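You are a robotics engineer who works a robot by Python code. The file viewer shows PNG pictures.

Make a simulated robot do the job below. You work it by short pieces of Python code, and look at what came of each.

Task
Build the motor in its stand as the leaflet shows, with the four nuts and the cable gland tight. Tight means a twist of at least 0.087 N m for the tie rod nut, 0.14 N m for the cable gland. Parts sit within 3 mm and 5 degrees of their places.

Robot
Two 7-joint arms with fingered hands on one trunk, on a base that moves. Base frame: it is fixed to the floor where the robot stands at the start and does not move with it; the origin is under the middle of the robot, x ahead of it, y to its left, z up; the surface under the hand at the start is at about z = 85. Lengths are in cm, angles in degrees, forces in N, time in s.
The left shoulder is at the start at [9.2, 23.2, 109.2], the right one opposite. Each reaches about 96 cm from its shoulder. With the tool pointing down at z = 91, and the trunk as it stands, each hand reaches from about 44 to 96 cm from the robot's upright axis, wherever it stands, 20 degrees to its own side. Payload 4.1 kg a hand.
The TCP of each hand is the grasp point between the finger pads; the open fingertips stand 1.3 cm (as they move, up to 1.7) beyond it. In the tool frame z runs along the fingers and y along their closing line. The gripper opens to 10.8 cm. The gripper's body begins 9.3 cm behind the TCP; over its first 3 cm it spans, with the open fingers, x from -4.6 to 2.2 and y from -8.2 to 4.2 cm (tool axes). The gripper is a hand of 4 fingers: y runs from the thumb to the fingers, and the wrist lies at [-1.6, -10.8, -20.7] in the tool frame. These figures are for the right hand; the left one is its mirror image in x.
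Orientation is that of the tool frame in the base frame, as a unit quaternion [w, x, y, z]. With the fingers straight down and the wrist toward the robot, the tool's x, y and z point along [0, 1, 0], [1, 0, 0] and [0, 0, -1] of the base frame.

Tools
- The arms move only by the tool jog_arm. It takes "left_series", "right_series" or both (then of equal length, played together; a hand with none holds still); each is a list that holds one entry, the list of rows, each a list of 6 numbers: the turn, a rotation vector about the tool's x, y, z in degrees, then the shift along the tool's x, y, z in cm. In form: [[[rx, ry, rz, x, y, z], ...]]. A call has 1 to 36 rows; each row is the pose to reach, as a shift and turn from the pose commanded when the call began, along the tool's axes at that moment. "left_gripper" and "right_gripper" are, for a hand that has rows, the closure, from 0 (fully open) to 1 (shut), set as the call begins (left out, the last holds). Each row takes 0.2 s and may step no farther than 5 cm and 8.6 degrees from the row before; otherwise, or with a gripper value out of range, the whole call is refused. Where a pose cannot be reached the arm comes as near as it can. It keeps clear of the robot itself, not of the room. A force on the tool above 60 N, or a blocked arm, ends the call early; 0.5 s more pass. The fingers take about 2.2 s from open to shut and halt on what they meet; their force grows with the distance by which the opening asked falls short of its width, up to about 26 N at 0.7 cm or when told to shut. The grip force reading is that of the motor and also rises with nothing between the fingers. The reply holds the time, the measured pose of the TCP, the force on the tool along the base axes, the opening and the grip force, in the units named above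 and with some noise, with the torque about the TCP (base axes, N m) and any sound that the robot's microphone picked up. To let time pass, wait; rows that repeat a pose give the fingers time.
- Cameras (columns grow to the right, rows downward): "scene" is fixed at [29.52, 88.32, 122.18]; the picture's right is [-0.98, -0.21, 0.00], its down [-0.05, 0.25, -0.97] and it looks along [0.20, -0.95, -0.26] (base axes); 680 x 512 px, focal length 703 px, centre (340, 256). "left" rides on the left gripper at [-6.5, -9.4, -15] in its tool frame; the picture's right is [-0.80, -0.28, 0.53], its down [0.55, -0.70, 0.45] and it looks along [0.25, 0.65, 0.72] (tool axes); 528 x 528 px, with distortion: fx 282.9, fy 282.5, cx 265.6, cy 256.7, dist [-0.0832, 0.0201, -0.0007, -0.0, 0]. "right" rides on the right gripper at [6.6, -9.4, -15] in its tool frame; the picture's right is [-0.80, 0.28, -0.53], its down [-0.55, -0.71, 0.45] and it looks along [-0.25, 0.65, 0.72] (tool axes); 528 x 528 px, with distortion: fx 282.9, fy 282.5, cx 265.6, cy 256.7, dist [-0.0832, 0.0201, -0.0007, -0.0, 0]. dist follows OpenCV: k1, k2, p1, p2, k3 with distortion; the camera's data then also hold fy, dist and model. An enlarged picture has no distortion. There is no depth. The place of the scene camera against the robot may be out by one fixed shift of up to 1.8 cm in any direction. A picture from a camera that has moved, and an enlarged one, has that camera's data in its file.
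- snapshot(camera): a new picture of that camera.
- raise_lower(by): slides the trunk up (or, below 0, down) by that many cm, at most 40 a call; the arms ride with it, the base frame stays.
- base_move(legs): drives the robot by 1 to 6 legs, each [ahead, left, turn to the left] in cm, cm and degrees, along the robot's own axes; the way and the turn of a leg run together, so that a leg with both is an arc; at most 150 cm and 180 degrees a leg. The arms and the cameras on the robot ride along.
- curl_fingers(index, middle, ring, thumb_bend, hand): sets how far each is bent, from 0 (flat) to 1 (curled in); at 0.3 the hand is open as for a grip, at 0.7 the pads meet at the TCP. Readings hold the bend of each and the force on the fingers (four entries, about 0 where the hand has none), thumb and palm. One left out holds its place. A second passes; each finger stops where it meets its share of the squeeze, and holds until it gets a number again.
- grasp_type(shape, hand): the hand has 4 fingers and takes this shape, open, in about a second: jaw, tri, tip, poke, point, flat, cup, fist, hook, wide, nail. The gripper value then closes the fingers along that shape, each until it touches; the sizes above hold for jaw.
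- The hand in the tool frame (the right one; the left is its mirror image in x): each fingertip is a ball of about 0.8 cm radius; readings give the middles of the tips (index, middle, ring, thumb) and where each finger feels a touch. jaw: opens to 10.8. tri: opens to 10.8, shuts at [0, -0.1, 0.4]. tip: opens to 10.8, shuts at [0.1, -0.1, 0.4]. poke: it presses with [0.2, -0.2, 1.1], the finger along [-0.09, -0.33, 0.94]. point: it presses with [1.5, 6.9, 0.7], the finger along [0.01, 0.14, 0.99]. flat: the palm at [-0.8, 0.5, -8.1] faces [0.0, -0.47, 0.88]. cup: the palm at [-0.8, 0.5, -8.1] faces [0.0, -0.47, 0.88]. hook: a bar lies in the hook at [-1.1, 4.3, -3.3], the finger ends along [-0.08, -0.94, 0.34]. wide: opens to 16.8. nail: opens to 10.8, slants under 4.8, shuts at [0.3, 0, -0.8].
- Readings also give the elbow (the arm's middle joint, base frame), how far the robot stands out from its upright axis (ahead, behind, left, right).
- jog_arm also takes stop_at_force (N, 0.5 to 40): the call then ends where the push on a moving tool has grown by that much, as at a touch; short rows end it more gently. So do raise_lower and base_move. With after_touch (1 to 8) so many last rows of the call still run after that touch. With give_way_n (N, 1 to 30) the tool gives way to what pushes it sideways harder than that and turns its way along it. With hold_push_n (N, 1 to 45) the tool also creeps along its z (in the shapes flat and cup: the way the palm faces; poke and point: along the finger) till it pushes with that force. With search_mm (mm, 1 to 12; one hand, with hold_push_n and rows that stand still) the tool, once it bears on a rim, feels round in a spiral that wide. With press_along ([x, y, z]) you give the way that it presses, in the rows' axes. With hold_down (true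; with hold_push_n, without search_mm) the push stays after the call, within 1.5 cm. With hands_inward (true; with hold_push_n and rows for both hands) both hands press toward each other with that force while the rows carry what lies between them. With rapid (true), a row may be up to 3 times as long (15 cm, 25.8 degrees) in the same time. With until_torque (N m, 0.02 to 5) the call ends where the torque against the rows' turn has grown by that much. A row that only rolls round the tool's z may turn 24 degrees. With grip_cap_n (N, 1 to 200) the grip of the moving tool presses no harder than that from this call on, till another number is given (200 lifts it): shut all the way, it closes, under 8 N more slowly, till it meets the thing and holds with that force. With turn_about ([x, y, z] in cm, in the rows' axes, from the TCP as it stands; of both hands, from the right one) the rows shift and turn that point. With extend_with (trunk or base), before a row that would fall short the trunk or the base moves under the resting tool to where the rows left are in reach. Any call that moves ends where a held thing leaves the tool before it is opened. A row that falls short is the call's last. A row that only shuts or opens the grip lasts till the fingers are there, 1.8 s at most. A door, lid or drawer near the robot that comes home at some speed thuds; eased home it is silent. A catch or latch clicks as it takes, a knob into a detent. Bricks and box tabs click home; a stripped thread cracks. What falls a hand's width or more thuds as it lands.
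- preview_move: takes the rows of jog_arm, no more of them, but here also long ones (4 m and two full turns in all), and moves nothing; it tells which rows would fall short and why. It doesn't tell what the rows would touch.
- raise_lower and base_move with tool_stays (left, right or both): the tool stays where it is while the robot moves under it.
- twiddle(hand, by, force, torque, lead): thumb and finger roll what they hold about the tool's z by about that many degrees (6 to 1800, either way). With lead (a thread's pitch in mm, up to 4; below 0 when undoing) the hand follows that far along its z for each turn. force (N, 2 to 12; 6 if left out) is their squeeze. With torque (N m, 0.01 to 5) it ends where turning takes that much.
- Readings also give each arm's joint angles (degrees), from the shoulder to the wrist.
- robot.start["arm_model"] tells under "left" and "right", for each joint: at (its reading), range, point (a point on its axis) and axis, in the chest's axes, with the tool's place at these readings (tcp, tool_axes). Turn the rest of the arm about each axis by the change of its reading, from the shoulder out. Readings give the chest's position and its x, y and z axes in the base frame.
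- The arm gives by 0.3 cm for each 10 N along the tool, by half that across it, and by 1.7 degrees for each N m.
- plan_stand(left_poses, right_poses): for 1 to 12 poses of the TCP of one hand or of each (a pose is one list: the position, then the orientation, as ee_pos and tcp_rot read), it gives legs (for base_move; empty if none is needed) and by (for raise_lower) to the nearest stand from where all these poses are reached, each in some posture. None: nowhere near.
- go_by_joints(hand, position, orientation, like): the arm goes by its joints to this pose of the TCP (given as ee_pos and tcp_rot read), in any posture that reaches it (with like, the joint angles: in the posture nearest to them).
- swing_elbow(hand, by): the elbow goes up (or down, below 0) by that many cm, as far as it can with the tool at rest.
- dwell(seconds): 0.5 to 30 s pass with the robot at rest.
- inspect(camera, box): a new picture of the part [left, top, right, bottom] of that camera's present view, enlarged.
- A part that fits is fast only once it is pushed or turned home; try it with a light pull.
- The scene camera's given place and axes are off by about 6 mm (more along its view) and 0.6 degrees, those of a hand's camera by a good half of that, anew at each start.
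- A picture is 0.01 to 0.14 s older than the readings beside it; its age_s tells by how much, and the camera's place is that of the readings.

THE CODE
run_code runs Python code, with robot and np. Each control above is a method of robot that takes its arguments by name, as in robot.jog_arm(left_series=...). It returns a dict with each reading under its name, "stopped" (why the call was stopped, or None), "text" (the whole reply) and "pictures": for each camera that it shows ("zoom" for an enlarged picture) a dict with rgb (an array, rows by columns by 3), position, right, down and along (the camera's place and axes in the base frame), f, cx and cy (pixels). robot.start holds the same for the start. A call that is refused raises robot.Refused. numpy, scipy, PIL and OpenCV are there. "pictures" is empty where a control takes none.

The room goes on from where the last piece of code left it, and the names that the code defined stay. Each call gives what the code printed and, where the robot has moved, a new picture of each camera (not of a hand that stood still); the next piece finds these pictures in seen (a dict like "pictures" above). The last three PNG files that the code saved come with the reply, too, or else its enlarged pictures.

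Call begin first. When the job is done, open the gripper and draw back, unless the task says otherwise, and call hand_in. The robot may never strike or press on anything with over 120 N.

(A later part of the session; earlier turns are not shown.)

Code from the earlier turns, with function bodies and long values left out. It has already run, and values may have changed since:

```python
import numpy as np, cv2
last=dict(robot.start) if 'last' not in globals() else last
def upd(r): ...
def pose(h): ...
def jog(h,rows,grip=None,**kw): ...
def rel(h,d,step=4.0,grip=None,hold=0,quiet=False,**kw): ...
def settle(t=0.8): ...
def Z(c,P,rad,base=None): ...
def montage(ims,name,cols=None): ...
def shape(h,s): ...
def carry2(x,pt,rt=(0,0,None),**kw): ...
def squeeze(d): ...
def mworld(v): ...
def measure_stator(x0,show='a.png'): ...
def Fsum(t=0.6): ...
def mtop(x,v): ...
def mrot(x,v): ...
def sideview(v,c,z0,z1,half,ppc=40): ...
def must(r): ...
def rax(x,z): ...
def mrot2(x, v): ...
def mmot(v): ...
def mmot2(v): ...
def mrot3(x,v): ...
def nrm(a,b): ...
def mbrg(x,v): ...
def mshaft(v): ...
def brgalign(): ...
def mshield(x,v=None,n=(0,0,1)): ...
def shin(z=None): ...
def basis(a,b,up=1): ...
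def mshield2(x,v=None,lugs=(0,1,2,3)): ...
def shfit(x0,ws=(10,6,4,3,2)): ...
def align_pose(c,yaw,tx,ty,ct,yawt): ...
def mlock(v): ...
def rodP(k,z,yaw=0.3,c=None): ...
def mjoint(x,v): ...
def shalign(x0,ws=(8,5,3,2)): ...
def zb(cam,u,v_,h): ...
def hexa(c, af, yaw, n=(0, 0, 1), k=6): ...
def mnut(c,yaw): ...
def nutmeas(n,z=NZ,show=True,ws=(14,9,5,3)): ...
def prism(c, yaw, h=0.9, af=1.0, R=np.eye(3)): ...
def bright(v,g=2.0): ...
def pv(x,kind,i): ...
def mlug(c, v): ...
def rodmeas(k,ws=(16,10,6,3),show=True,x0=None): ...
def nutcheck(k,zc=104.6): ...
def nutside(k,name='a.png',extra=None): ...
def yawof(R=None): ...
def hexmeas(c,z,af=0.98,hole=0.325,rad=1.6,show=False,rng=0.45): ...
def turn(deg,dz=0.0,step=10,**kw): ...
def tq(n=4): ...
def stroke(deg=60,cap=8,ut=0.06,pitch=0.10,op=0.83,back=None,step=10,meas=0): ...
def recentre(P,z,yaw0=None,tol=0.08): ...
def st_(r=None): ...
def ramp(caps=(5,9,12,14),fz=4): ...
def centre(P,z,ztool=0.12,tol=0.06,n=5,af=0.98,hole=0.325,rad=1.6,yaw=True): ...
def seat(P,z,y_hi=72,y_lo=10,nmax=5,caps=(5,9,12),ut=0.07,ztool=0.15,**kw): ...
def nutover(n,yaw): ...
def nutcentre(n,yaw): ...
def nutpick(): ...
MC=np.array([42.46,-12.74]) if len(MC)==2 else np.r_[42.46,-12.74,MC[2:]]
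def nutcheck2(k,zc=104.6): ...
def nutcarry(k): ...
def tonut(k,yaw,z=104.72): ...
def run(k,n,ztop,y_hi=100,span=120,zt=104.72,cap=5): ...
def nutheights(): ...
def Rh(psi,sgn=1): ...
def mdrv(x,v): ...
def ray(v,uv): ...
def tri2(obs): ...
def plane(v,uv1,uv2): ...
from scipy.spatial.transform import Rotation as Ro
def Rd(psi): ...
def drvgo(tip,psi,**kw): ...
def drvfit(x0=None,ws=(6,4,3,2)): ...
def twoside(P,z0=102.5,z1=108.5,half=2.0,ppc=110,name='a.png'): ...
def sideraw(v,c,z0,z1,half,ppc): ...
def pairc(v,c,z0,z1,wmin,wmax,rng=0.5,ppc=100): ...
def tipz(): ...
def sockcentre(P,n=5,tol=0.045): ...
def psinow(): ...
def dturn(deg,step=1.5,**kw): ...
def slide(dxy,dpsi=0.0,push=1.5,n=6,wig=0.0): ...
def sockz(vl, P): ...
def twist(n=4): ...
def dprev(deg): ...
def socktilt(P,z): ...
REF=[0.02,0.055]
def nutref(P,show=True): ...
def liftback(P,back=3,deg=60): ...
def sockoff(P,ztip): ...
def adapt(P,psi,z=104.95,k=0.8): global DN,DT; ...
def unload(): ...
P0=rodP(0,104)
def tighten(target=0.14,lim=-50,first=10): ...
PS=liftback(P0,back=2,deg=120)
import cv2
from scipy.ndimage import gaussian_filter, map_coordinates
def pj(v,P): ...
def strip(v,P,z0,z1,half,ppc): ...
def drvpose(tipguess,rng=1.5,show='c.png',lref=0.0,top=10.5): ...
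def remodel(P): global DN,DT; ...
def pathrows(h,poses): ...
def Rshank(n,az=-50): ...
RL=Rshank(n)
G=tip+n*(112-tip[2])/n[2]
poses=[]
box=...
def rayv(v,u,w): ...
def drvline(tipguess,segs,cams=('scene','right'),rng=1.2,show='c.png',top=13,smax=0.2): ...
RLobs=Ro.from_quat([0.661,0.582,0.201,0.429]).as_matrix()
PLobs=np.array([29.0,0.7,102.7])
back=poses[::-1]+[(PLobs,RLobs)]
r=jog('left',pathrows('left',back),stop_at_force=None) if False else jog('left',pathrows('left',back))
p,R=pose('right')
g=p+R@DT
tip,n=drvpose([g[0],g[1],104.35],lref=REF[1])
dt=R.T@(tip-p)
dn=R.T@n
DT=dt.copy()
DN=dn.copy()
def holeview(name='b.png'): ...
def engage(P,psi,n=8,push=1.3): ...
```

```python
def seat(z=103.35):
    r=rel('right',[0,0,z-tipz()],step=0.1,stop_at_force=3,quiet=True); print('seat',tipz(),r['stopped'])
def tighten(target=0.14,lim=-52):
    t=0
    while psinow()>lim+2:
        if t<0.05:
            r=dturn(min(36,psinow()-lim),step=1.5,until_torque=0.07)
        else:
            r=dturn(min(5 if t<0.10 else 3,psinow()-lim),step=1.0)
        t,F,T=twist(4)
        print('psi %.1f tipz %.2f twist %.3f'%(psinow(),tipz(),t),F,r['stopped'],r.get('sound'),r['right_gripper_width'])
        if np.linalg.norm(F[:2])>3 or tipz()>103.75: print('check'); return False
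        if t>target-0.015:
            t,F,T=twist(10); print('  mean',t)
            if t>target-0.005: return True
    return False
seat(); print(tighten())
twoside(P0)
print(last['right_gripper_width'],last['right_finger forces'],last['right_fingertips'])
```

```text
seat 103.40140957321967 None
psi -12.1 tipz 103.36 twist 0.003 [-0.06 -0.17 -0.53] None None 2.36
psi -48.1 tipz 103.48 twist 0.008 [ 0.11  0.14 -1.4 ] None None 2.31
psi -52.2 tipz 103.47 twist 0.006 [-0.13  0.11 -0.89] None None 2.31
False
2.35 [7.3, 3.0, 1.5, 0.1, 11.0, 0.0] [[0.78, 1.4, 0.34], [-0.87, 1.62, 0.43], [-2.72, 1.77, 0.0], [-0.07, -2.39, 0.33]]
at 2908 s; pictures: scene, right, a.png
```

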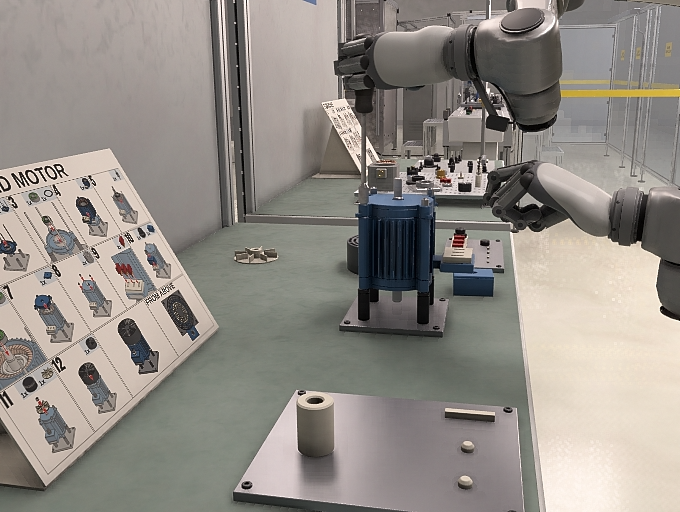

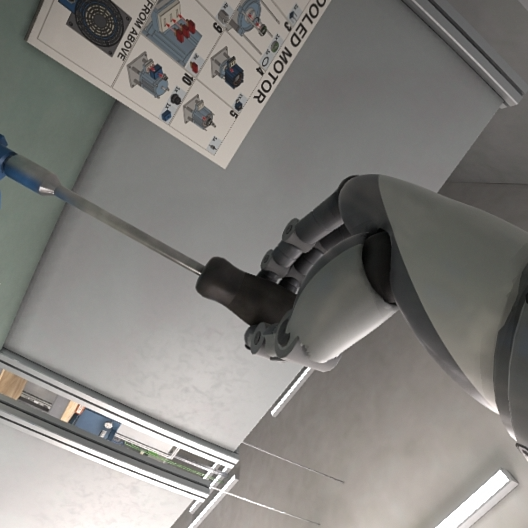

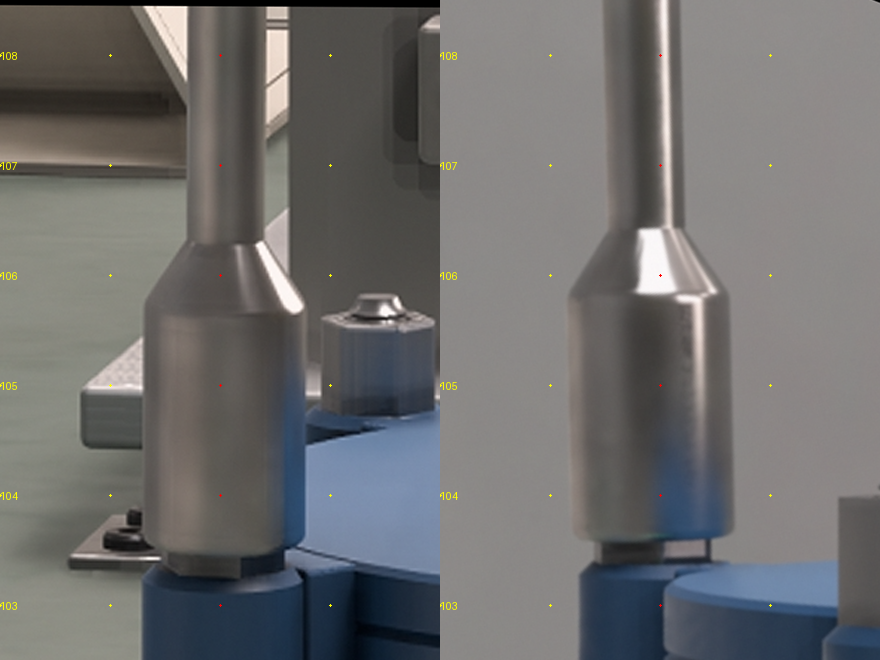

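```python
def restroke(P,deg=120,back=1.5):
    global PS
    dturn(-back,step=1.0); ps=psinow()
    r=rel('right',[0,0,104.95-tipz()],step=0.3,stop_at_force=6,quiet=True)
    if r['stopped']: print(r['stopped']); return False
    PS=ps+deg; drvgo([P[0],P[1],105.0],PS,ang=5,step=0.5,quiet=True); settle(0.5)
    sockoff(P,tipz()+0.15); remodel(P)
    drvgo([P[0],P[1],104.7],PS,ang=2,step=0.3,quiet=True); settle(0.5)
    ok=engage(P,PS,n=7); print(ok,last['right_gripper_width'],last['right_finger forces'],last['right_fingertips']); return ok
restroke(P0)
```

```text
scene -0.15-0.02 left -0.17--0.02 (0.99) [0.14 0.12] tipz 105.09
scene [ 8.41 -0.21  0.02]
left [ 4.45 -0.21  0.02]
tip [ 47.01  -8.2  104.94] [-2.07 -2.02 99.96] DT [17.69 -0.6   1.32] DN [-99.56   1.66  -9.19] axis at x=0 [ 0.   -0.31 -0.31]
scene -0.04-0.02 left -0.20--0.02 (0.99) [0.02 0.18] tipz 104.95
   psi 69.8 tipz 104.45 [1.0, -0.1, -1.0] None
scene 0.05-0.02 left 0.07--0.03 (0.99) [-0.02 -0.1 ] tipz 104.60
   psi 69.0 tipz 104.22 [-0.2, 0.8, -0.3] None
scene 0.05-0.02 left -0.03--0.02 (0.99) [-0.03  0.02] tipz 104.37
   psi 69.1 tipz 104.01 [0.1, 0.8, 1.4] None
scene -0.02-0.02 left -0.10--0.03 (0.99) [0.02 0.07] tipz 104.16
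   psi 69.0 tipz 103.96 [0.4, -0.6, 0.7] None
scene 0.02-0.02 left -0.06--0.03 (0.99) [-0.01  0.03] tipz 104.11
   psi 69.2 tipz 104.04 [-0.8, 0.0, 0.7] None
scene 0.03-0.02 left 0.00--0.02 (0.99) [-0.01 -0.02] tipz 104.19
   psi 69.2 tipz 104.00 [0.0, -0.3, -0.1] None
scene 0.01-0.02 left -0.11--0.03 (0.99) [-0.01  0.08] tipz 104.15
   psi 68.9 tipz 103.93 [0.2, 0.5, 0.8] None
False 2.41 [6.9, 3.0, 1.3, 0.1, 10.3, 0.0] [[0.93, 1.5, 0.36], [-1.03, 1.52, 0.38], [-2.67, 1.73, 0.03], [-0.07, -2.39, 0.33]]
at 2931 s; pictures: scene, right, c.png, a.png
```

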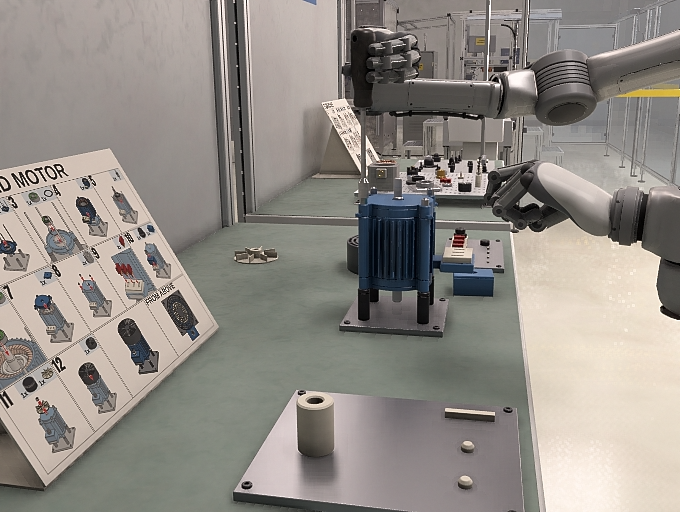

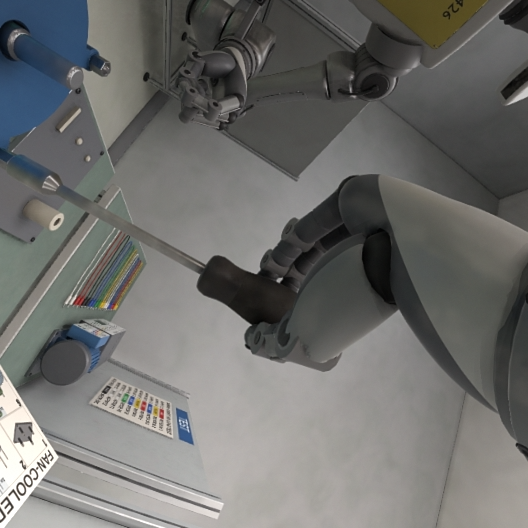

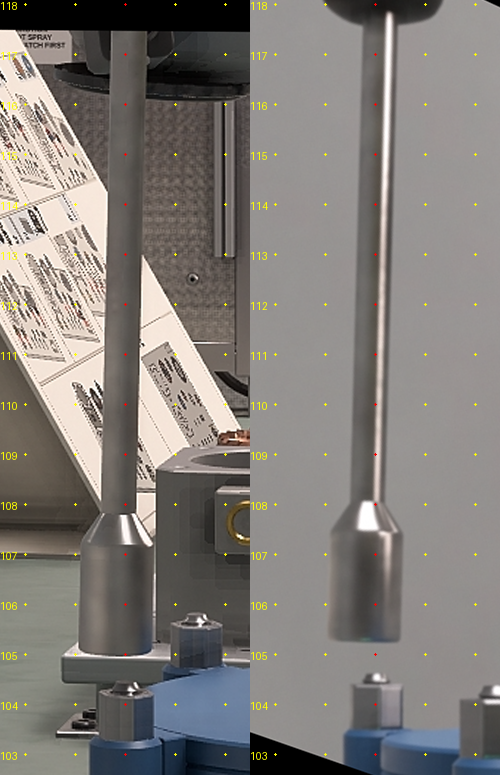

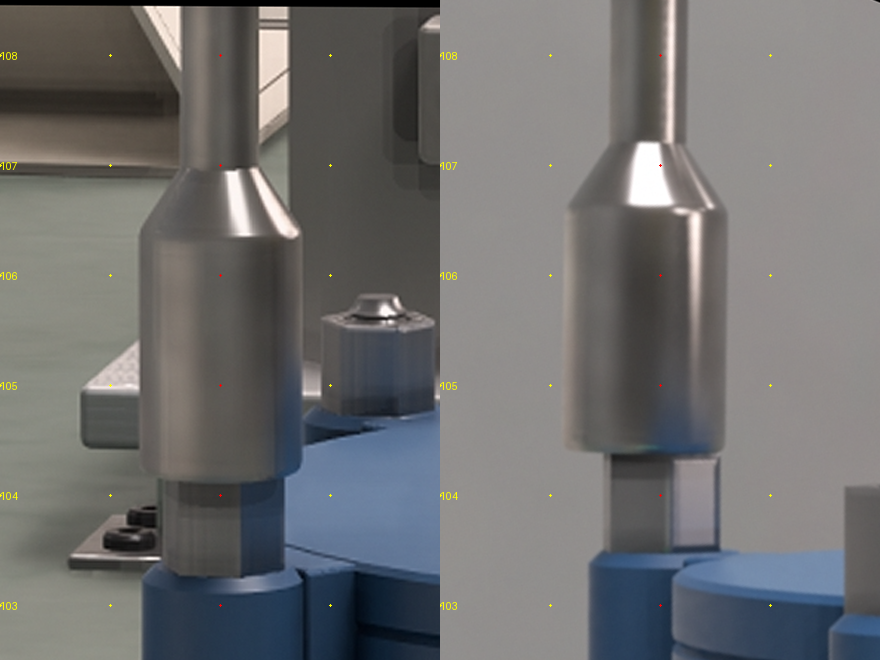

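```python
from scipy.signal import find_peaks
def outer(v,P,z0,z1,c0=0.05,half=0.85):
    im,s,zz,e=strip(v,P,z0,z1,1.2,200); g=np.linalg.norm(gaussian_filter(im.mean(0),(2.5,0),order=(1,0)),axis=1)
    m=abs(s-c0)<half; pk,_=find_peaks(g*m,height=max(0.12*(g*m).max(),0.12)); best=None
    for i in pk:
        for j in pk:
            w=s[j]-s[i]
            if 0.97<w<1.19 and (best is None or w>best[1]): best=((s[i]+s[j])/2,w)
    return best
def sockoff(P,ztip):
    vs,vl=twoside(P); s,ws,e1=pairc(vs,P,ztip+0.35,ztip+1.7,1.46,1.52)
    s2,ws2,e2=pairc(vl,P,ztip+0.5,ztip+1.85,1.44,1.52); w1=0
    if ztip>103.9:
        o=outer(vl,P,103.62,min(104.05,ztip-0.08))
        if o: REF[1],w1=o[0]-0.008,o[1]
    d=np.linalg.solve([e1[:2],e2[:2]],[s-REF[0],s2-REF[1]]); print('scene %.2f-%.2f left %.2f-%.2f (%.2f)'%(s,REF[0],s2,REF[1],w1),d,'tipz %.2f'%ztip); return d
REF[0]=0.02
p,R=pose('right'); DT=DT+R.T@np.array([0,0,0.1])
print(engage(P0,PS+1,n=5))
```

```text
scene 0.03-0.02 left -0.06-0.00 (1.06) [-0.02  0.07] tipz 104.18
   psi 70.4 tipz 104.16 [0.6, -0.9, 0.3] None
scene 0.00-0.02 left 0.00-0.01 (1.06) [0.02 0.01] tipz 104.31
   psi 70.1 tipz 103.84 [0.3, -0.1, -1.6] None
scene 0.03-0.02 left 0.08-0.01 (1.06) [ 0.   -0.08] tipz 103.99
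True
at 2934 s; pictures: scene, a.png
```

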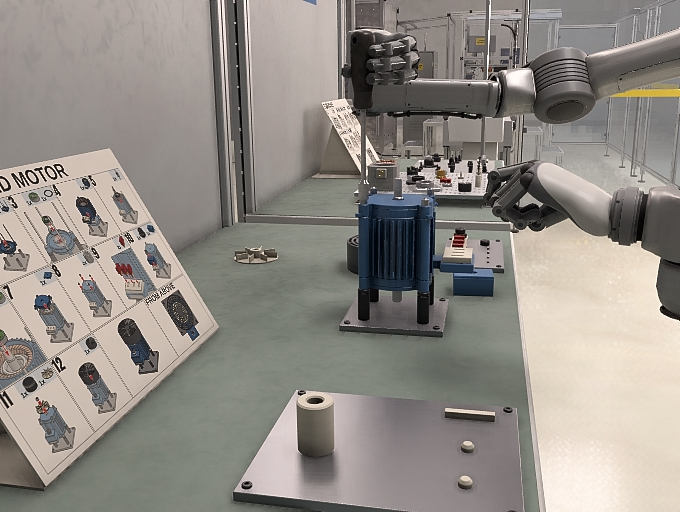

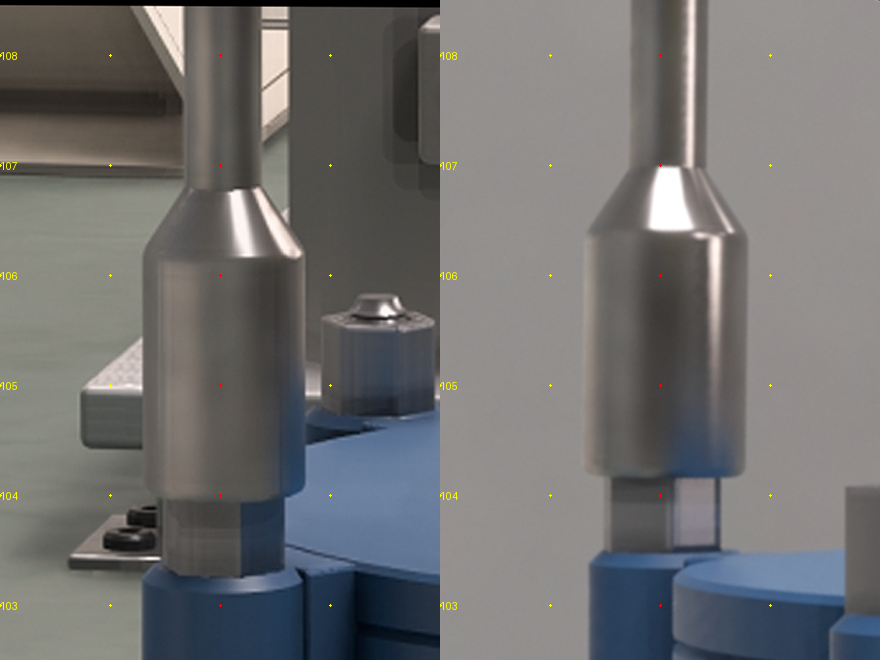

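```python
seat(); print(tighten())
twoside(P0)
print(last['right_gripper_width'],last['right_finger forces'],last['right_fingertips'])
```

```text
seat 103.39685723329585 None
psi 46.0 tipz 103.42 twist 0.061 [-0.21  0.27  0.43] stopped in row 17 (right hand): the torque grew by the amount asked; the commanded pose is now the measured one None 2.36
psi 40.9 tipz 103.46 twist 0.061 [-0.34  0.1  -0.07] None None 2.36
psi 36.0 tipz 103.39 twist 0.056 [-0.22  0.22 -0.94] None None 2.4
psi 31.1 tipz 103.37 twist 0.078 [-0.02  0.25  0.33] None None 2.39
psi 26.1 tipz 103.47 twist 0.066 [-0.17  0.39  0.29] None None 2.41
psi 21.1 tipz 103.45 twist 0.102 [-0.14  0.95 -0.29] None None 2.38
psi 18.4 tipz 103.43 twist 0.092 [-0.21  0.38  0.42] None None 2.41
psi 13.1 tipz 103.42 twist 0.106 [0.04 0.54 0.74] None None 2.38
psi 10.2 tipz 103.39 twist 0.102 [-0.06  0.72  0.03] None None 2.34
psi 7.0 tipz 103.38 twist 0.126 [-0.17  0.38 -0.63] None None 2.31
  mean 0.09858572638792232
psi 1.9 tipz 103.38 twist 0.147 [-0.27  0.46  0.27] None None 2.3
  mean 0.10251198680869847
psi -1.1 tipz 103.37 twist 0.145 [-0.2   0.67  0.12] None None 2.28
  mean 0.14859698817586825
True
2.22 [6.7, 2.0, 1.7, 0.0, 11.4, 0.0] [[0.89, 1.43, 0.39], [-1.0, 1.62, 0.37], [-2.67, 1.73, 0.03], [-0.04, -2.23, 0.34]]
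at 2996 s; pictures: scene, right, a.png
```

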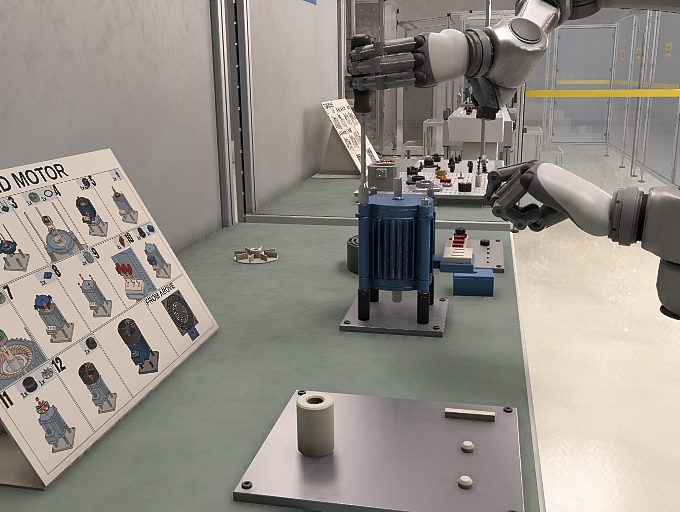

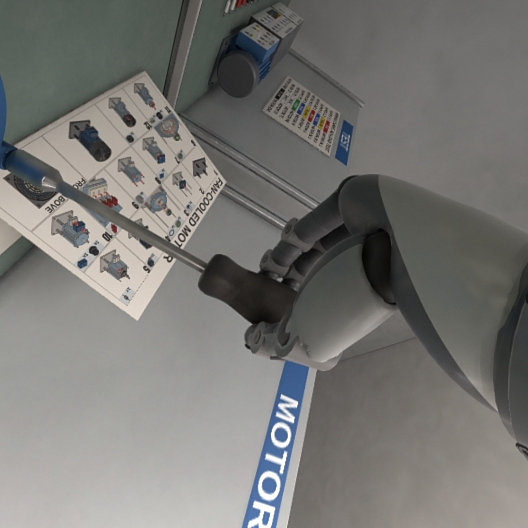

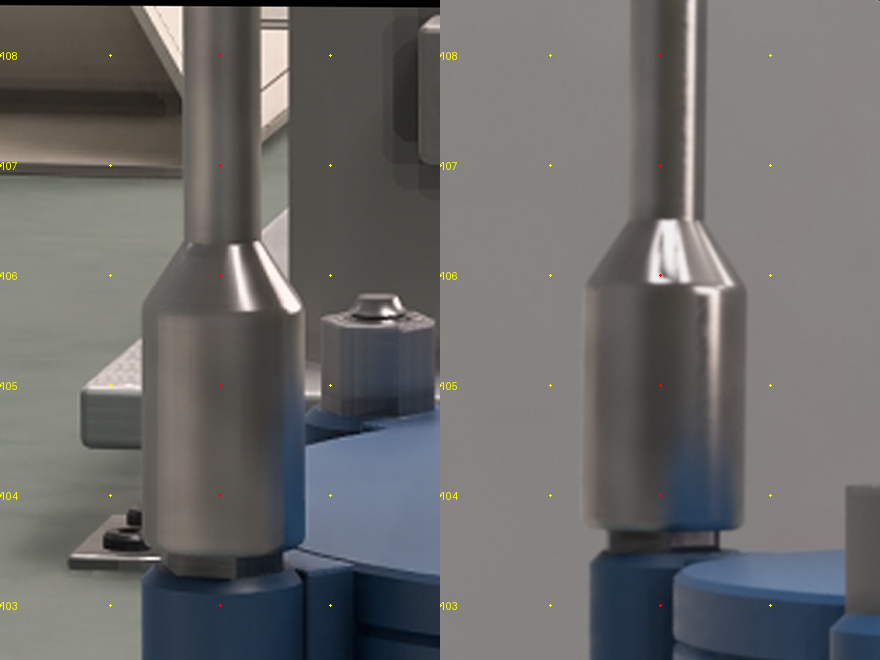

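```python
dturn(6,step=1.0); t,F,T=twist(8); print(psinow(),t,F)
unload(); settle(0.5); sockoff(P0,tipz()+0.15); remodel(P0)
print(last['right_gripper_width'],last['right_finger forces'],last['right_fingertips'])
```

```text
-7.238921586335181 0.13982532599176395 [-0.15  0.79 -3.72]
  back -5.2 0.061 [-0.06  0.29 -3.73]
  back -3.4 -0.007 [-0.09  0.04 -0.47]
None 105.18751977711605
scene -0.39-0.02 left 0.17-0.01 (1.00) [ 0.46 -0.26] tipz 105.32
scene [7.56 1.02 0.06]
left [ 4.05  1.49 -0.06]
tip [ 46.03  -9.7  105.17] [-7.45  7.65 99.43] DT [17.66 -1.64  0.32] DN [-98.17   8.77 -16.89] axis at x=0 [ 0.   -0.06 -2.72]
0.69 [7.1, 0.0, 0.0, 0.0, 7.2, 0.0] [[0.85, 0.66, 0.31], [-0.94, 0.45, 0.2], [-2.8, 0.94, -0.02], [0.21, -0.43, -0.02]]
at 3011 s; pictures: scene, right, a.png, c.png
```

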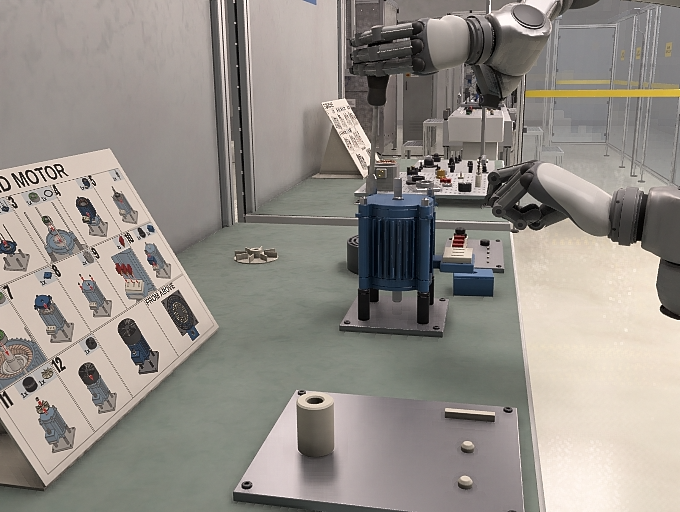

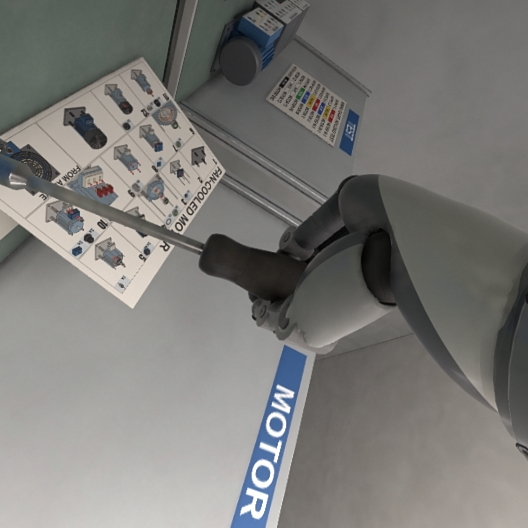

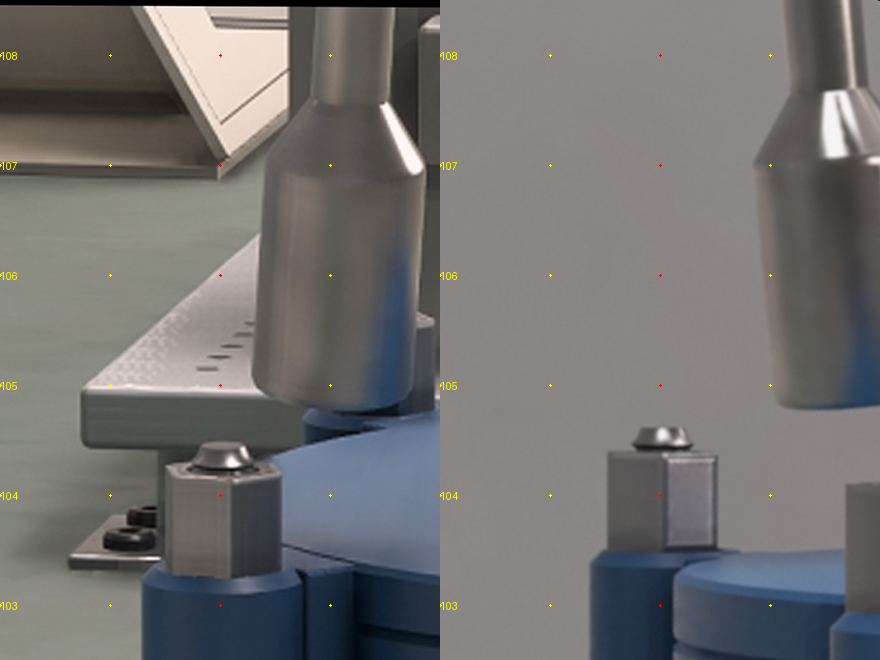

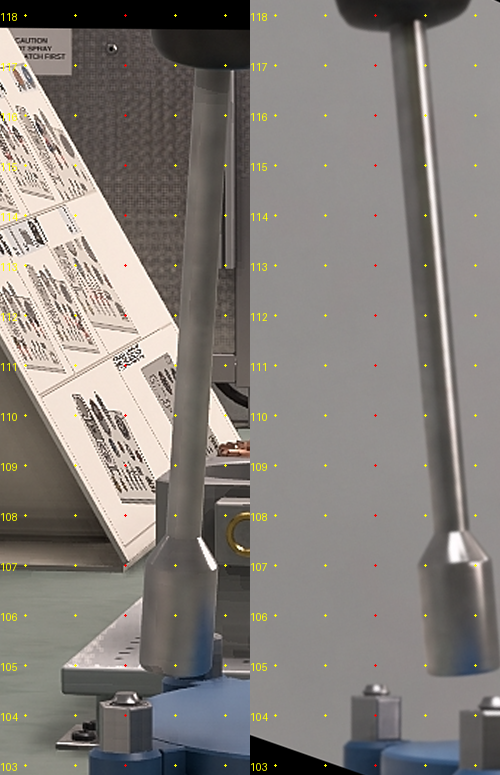

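```python
print(last['text'])
p,R=pose('right')
v1=Z('scene',p+[0,0,-1],8); v2=Z('left',p,8); v3=Z('right',p+R@np.array([0,0,-2.]),7)
montage([v1['rgb'],v2['rgb'],v3['rgb']],'b.png',3)
```

```text
clock: 3010.9
left_ee_pos: [28.92, 0.84, 102.83]
left_tcp_rot: [0.427, 0.663, 0.582, 0.199]
left_wrist_force: [-0.3, -0.6, 0.0]
left_mean force: [-0.08, -0.22, 0.17]
left_torque: [0.01, -0.01, -0.01]
left_gripper_width: 0.0
left_grip_force: 0.2
left_shape: fist
left_bend: [0.77, 1.0, 1.0, 0.97]
left_finger forces: [0.0, 0.0, 0.0, 0.1, 0.0, 0.1]
left_fingertips: [[-0.79, 0.79, -2.1], [1.02, -0.79, -6.13], [2.67, -0.9, -6.75], [-1.02, 2.52, -3.39]]
left_joint angles: [17.3, 41.5, -57.2, 122.3, -54.5, -53.6, 101.4]
left_elbow: [-7.46, 38.41, 100.12]
right_ee_pos: [47.4, -8.42, 122.81]
right_tcp_rot: [0.674, 0.027, 0.738, -0.014]
right_wrist_force: [-0.3, -0.5, -1.0]
right_mean force: [-0.12, -0.23, -0.85]
right_torque: [0.0, -0.04, -0.04]
right_gripper_width: 0.69
right_grip_force: 14.3
right_shape: jaw
right_bend: [0.71, 0.71, 0.7, 0.67]
right_finger forces: [7.1, 0.0, 0.0, 0.0, 7.2, 0.0]
right_fingertips: [[0.85, 0.66, 0.31], [-0.94, 0.45, 0.2], [-2.8, 0.94, -0.02], [0.21, -0.43, -0.02]]
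right_touch: [[1.04, 1.74, -2.13], -, -, [0.34, -1.03, -2.17]]
right_joint angles: [95.9, 49.7, -107.2, 106.5, -24.2, -44.6, 46.4]
right_elbow: [15.63, -47.85, 138.44]
trunk travel left (down, up): [-79.2, 14.8]
robot x, y, heading: [-27.31, -8.0, 0.3]
stands out: [76.1, 28.9, 54.5, 47.6]
chest position: [-26.63, -8.12, 128.22]
chest axes: [[1.0, 0.0018, -0.0039], [-0.0018, 1.0, -0.0003], [0.0039, 0.0003, 1.0]]
stops so far: 1, the hardest at 72 N
at 3011 s; pictures: b.png
```

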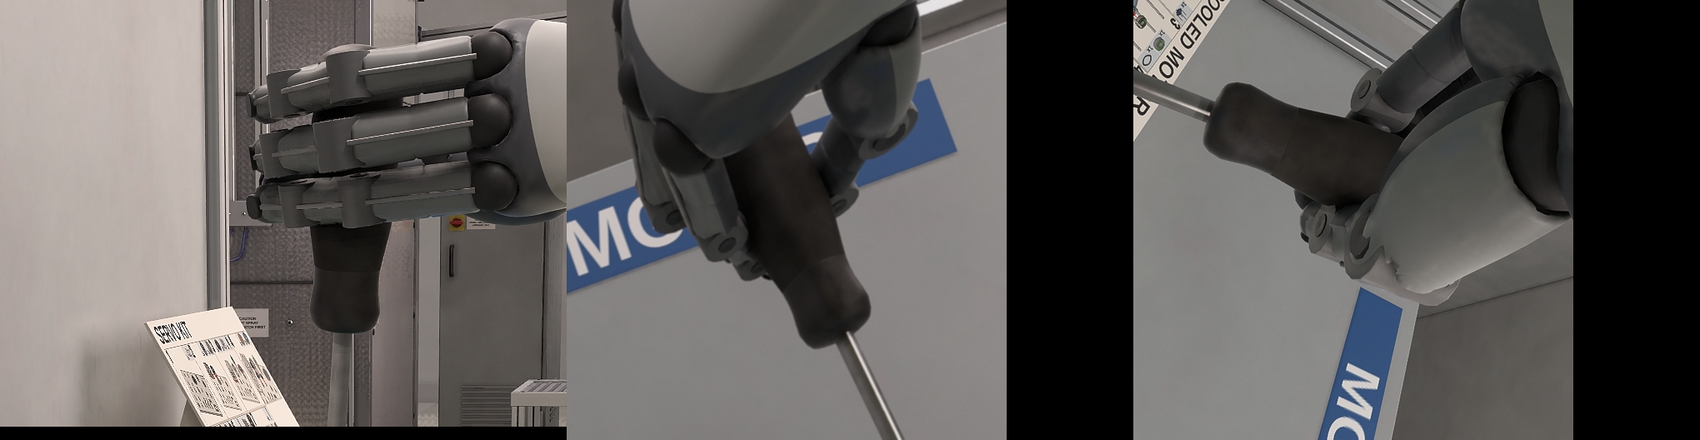

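```python
tip,n=drvpose([46.0,-10.2,104.85],lref=0.02); p,R=pose('right'); dt=R.T@(tip-p); dn=R.T@n
print(tip,n*100,dt,dn*100,'axis at x=0',dt-dn*dt[0]/dn[0])
def lgrab_plan(tip,n,h=7.4,az=-50):
    global poses,RL,G
    RL=Rshank(n,az); G=tip+n*h-RL[:,2]*0.2+RL[:,1]*0.1
    pl,Rl=pose('left'); rv=Ro.from_matrix(Rl.T@RL).as_rotvec(); ang=np.degrees(np.linalg.norm(rv)); N=int(np.ceil(ang/8.2)); pre=G-RL[:,2]*3.5; poses=[]
    for i in range(1,N+1):
        f=i/N; pn=pl+(pre-pl)*np.array([f**1.3,f**1.5,min(1,f*1.6)]); poses.append((pn,Rl@Ro.from_rotvec(rv*f).as_matrix()))
    for pn,Rn in poses+[(G,RL)]:
        W=pn+box@Rn.T; rr=np.linalg.norm(W[:,:2]-MC[:2],axis=1); low=W[:,2]<107.5
        print(pn,'min r of low pts',np.round(rr[low].min(),1) if low.any() else None,'cam',W[-1])
    print(robot.preview_move(left_series=[pathrows('left',poses+[(G,RL)])])['text'][:200])
lgrab_plan(tip,n); print('right cam',p+R@np.array([6.6,-9.4,-15]),'wrist',p+R@np.array([-1.6,-10.8,-20.7]),'knuckle',p+R@np.array([1.5,4.2,-9.3]),p+R@np.array([2.2,0,-14]))
```

```text
scene [ 7.17 -0.07  0.06]
left [ 4.56 -0.19 -0.09]
[ 46.07  -9.99 104.85] [-7.71 11.07 99.09] [17.97 -1.93  0.4 ] [-97.74  12.15 -17.31] axis at x=0 [ 0.    0.31 -2.79]
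[ 29.64   0.61 104.25] min r of low pts 20.8 cam [ 11.05  -0.36 107.3 ]
[ 30.68   0.2  105.66] min r of low pts 19.4 cam [ 12.19  -0.16 109.32]
[ 31.91  -0.33 107.08] min r of low pts 17.8 cam [ 13.52   0.   111.25]
[ 33.26  -0.97 108.5 ] min r of low pts 16.1 cam [ 15.     0.12 113.08]
[ 34.72  -1.69 109.91] min r of low pts 14.2 cam [ 16.61   0.21 114.79]
[ 36.28  -2.48 111.33] min r of low pts 22.2 cam [ 18.31   0.25 116.38]
[ 37.91  -3.34 111.68] min r of low pts 20.0 cam [ 20.11   0.24 116.79]
[ 39.61  -4.27 111.68] min r of low pts 17.7 cam [ 21.99   0.16 116.72]
[ 41.38  -5.26 111.68] min r of low pts 15.4 cam [ 23.93  -0.   116.53]
[ 43.21  -6.3  111.68] min r of low pts 12.9 cam [ 25.94  -0.25 116.22]
[ 45.44  -8.95 112.15] min r of low pts 9.5 cam [ 28.17  -2.91 116.69]
every row is in reach
left fingertips at the last pose, as now bent (base frame): [[44.8, -6.7, 112.8], [41.1, -4.8, 110.4], [40.7, -4.7, 108.7], [45.2, -4.6, 112.8]]
right cam [ 31.34 -16.81 117.45] wrist [ 26.33 -18.05 126.12] knuckle [ 38.27  -3.67 122.23] [ 33.28  -7.57 121.89]
at 3011 s; pictures: scene, c.png
```

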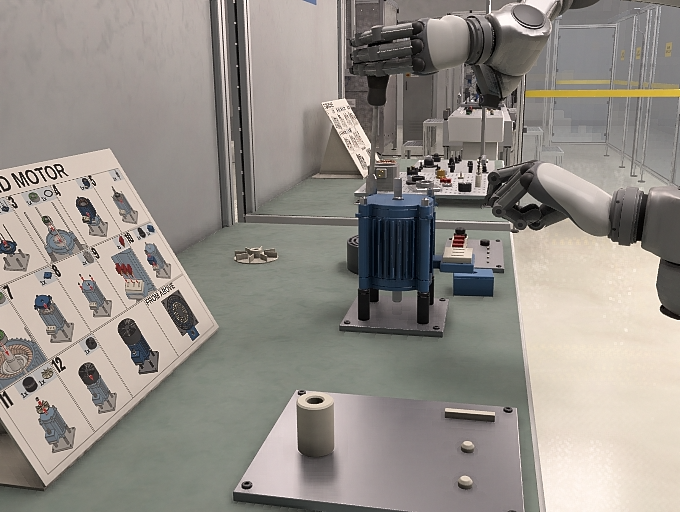

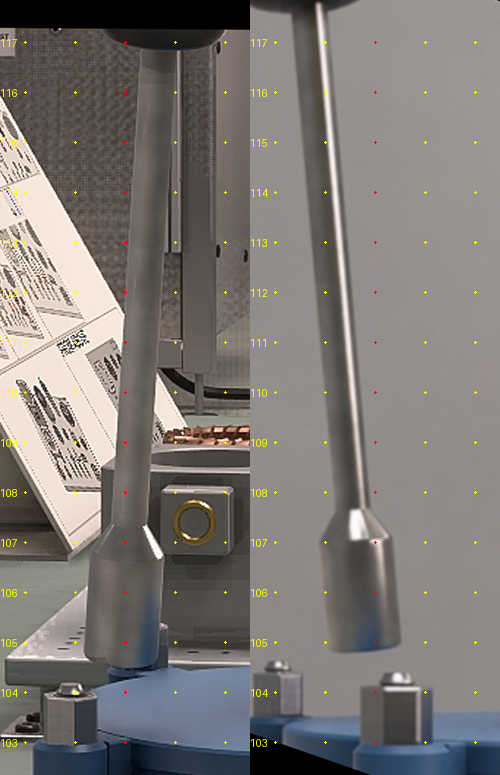

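```python
rows=pathrows('left',poses+[(G,RL)])
r=upd(robot.grasp_type(shape='jaw',hand='left')); print(r['clock'],r['right_touch'],r['right_finger forces'])
r=jog('left',rows,grip=0.6)
for k in ['clock','stopped','left_finger forces','left_wrist_force','right_wrist_force','right_gripper_width','right_finger forces','right_fingertips','right_touch']: print(k,r.get(k))
tip,n=drvline([46.07,-10,104.85],{'scene':[(0.3,1.3),(9.6,12.0)],'right':[(0.6,2.0),(3.3,4.3),(10.2,12.0)]}); print(tip,n*100)
pl,Rl=pose('left'); a=Rl.T@(tip-pl); b=Rl.T@n; print('in left',a-b*a[0]/b[0],b)
```

```text
3011.8 [[1.12, 1.58, -2.28], None, None, [0.22, -1.18, -2.29]] [10.2, 0.0, 0.0, 0.0, 11.3, 0.0]
clock 3015.4
stopped None
left_finger forces [0.1, 0.0, 0.1, 0.0, 0.0, 0.1]
left_wrist_force [0.3, -0.2, -0.1]
right_wrist_force [0.2, 0.0, -1.2]
right_gripper_width 0.46
right_finger forces [8.9, 0.0, 0.0, 0.0, 8.4, 0.0]
right_fingertips [[0.9, 0.52, 0.41], [-1.0, 0.32, 0.15], [-2.78, 0.76, -0.06], [0.16, -0.57, 0.1]]
right_touch [[0.94, 1.64, -2.25], None, None, [0.33, -1.18, -2.2]]
scene [6.18 0.03 0.07]
right [ 6.18  0.15 -0.14]
[ 46.07 -10.18 104.85] [-8.41 11.23 99.01]
in left [ 0.   -0.23  0.25] [-1.   -0.   -0.01]
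at 3015 s; pictures: scene, left, c.png
```

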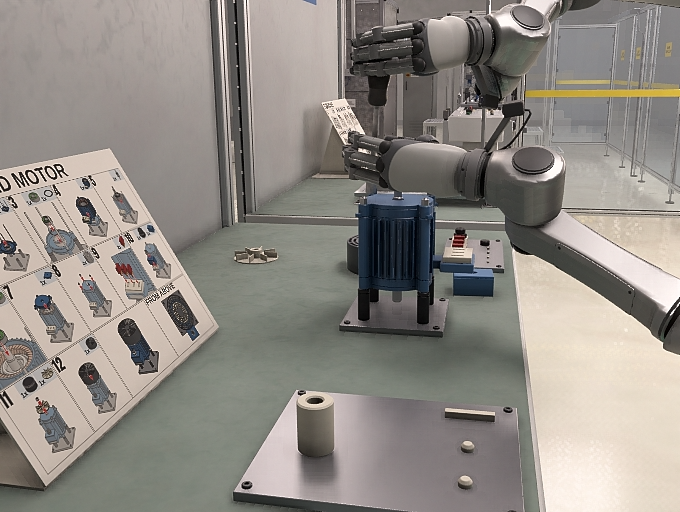

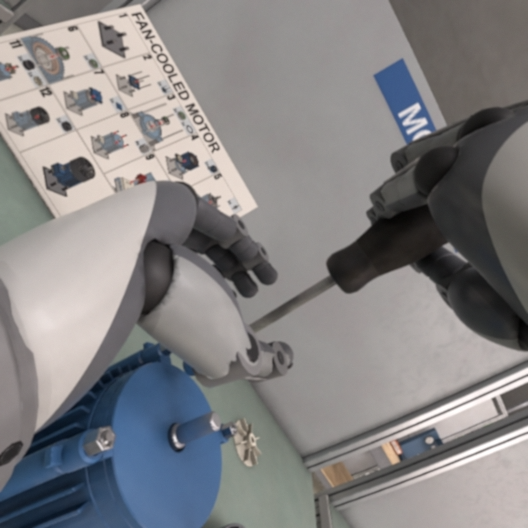

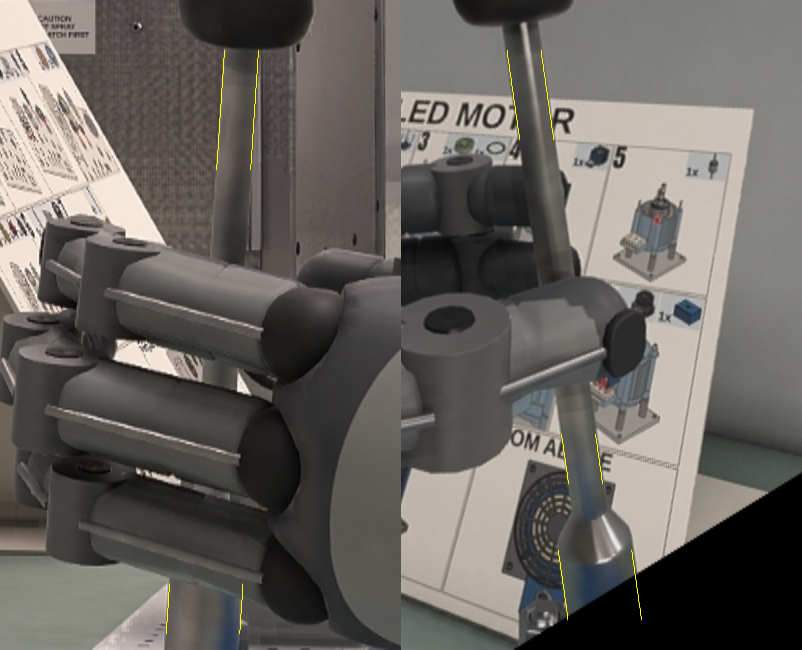

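```python
r=jog('left',[[0,0,0,0,-0.05,0.1]]*5,grip=1.0,grip_cap_n=14)
for k in ['clock','left_gripper_width','left_finger forces','left_fingertips','left_touch','left_wrist_force','right_wrist_force','right_finger forces','right_touch']: print(k,r.get(k))
```

```text
clock 3016.8
left_gripper_width 0.96
left_finger forces [0.0, 0.0, 0.0, 0.0, 0.1, 0.0]
left_fingertips [[-0.93, 1.03, 0.52], [1.04, 0.96, 0.41], [2.84, 0.86, 0.04], [0.03, -1.65, 0.28]]
left_touch None
left_wrist_force [-0.6, -0.5, -0.5]
right_wrist_force [0.6, 0.9, 0.2]
right_finger forces [9.0, 0.0, 0.0, 0.0, 8.3, 0.0]
right_touch [[0.99, 1.58, -2.16], None, None, [0.26, -1.21, -2.19]]
at 3017 s; pictures: scene, left
```

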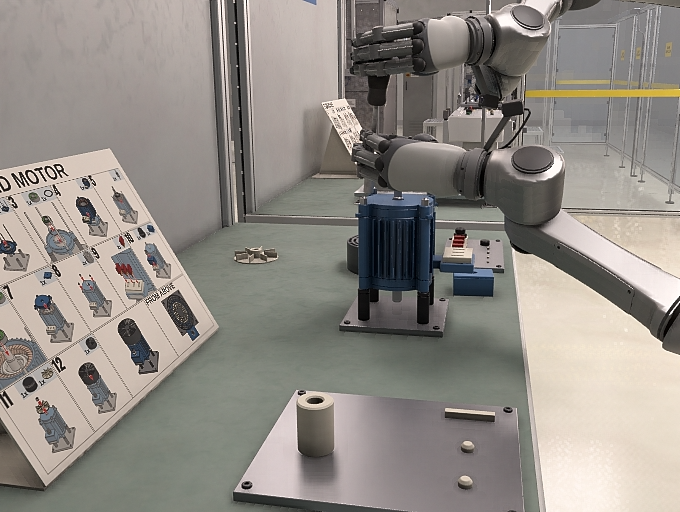

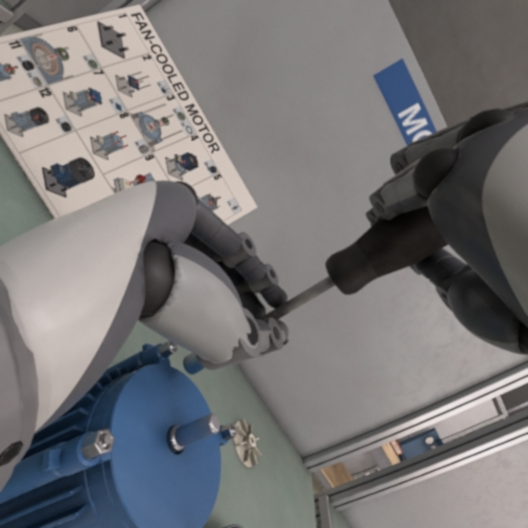

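```python
r=jog('left',[[0]*6]*4,grip=1.0)
for k in ['clock','left_gripper_width','left_finger forces','left_fingertips','left_touch','left_wrist_force','right_wrist_force','right_finger forces','right_touch']: print(k,r.get(k))
```

```text
clock 3018.2
left_gripper_width 0.31
left_finger forces [6.4, 2.3, 3.4, 0.0, 12.7, 0.0]
left_fingertips [[-0.88, 0.45, 0.37], [0.88, 0.65, 0.31], [2.82, 0.52, -0.03], [-0.04, -1.29, 0.36]]
left_touch [[-0.92, 0.07, 0.43], [1.04, 0.02, 0.42], [2.83, 0.05, 0.33], [-0.01, -0.69, 0.37]]
left_wrist_force [-0.9, -1.3, 0.4]
right_wrist_force [1.2, 0.7, -1.0]
right_finger forces [9.8, 0.1, 0.1, 0.0, 8.6, 0.1]
right_touch [[1.13, 1.59, -2.21], None, None, [0.38, -1.24, -2.16]]
at 3018 s; pictures: scene, left
```

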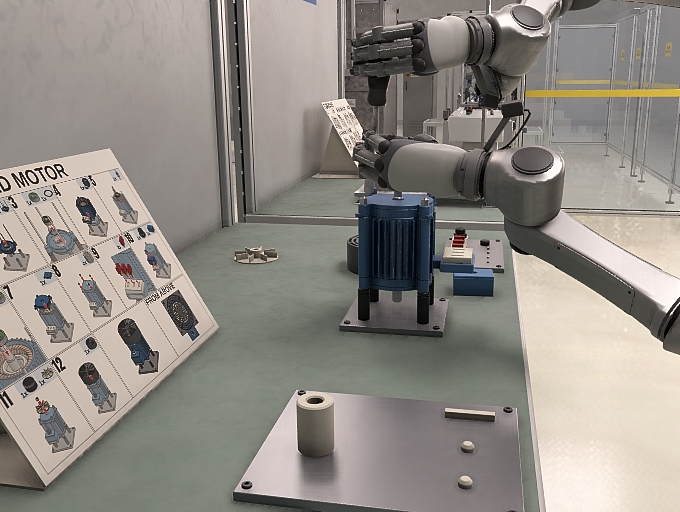

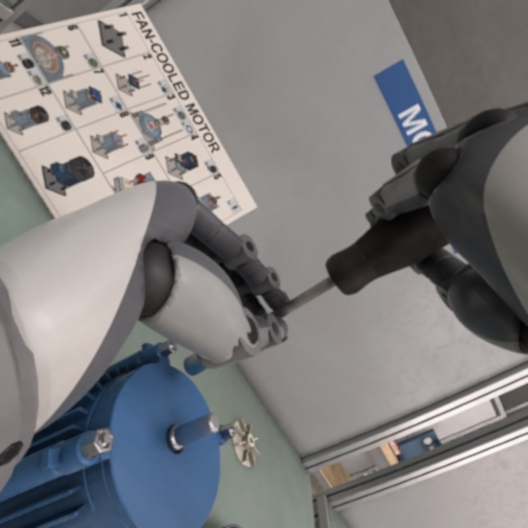

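```python
def rtarget(tip,n,psi,zc=0.42,L=17.7):
    DNn=np.array([-0.996,0.0,-0.09]); DNn/=np.linalg.norm(DNn); DTn=np.array([0,-0.25,zc])-DNn*L
    R0=Rh(psi); a=R0@DNn; ax=np.cross(a,n); Rn=Ro.from_rotvec(ax/np.linalg.norm(ax)*np.arcsin(np.linalg.norm(ax))).as_matrix()@R0
    return tip-Rn@DTn,Rn
pn,Rn=rtarget(tip,n,-3); p,R=pose('right'); rv=Ro.from_matrix(R.T@Rn).as_rotvec(); print(R.T@(pn-p),np.degrees(rv))
ps=[(p,R)]*5+[(p+(pn-p)*f,R@Ro.from_rotvec(rv*f).as_matrix()) for f in (0.2,0.45,0.75,1)]
r=jog('right',pathrows('right',ps),grip=0.5)
for k in ['clock','stopped','left_finger forces','left_touch','left_wrist_force','right_wrist_force','right_gripper_width','right_finger forces']: print(k,r.get(k))
tip,n=drvline([46.1,-10.2,104.85],{'scene':[(0.3,1.3),(9.6,12.0)],'right':[(1.0,2.0),(3.3,4.3),(10.2,12.0)]},smax=0.3); print(tip,n*100)
p,R=pose('right'); dt=R.T@(tip-p); dn=R.T@n; print(dt,dn*100,'axis at x=0',dt-dn*dt[0]/dn[0])
```

```text
[ 0.69  0.54 -3.13] [ 1.01 -5.41 -7.53]
clock 3022.6
stopped None
left_finger forces [7.0, 3.4, 1.1, 0.1, 11.7, 0.1]
left_touch [[-0.88, 0.05, 0.22], [0.92, -0.05, 0.45], [2.42, 0.05, 0.77], [-0.17, -0.77, 0.43]]
left_wrist_force [-0.4, 1.0, 0.8]
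right_wrist_force [0.0, -0.3, -1.0]
right_gripper_width 5.39
right_finger forces [0.0, 0.1, 0.0, 0.0, 0.1, 0.1]
scene [ 6.25 -1.12  0.19]
right [ 5.3  -0.04 -0.19]
[ 47.14  -9.59 104.85] [-20.06  10.2   97.44]
[17.58  0.23  3.  ] [-97.8   -2.26 -20.74] axis at x=0 [ 0.   -0.17 -0.72]
at 3023 s; pictures: scene, right, c.png
```

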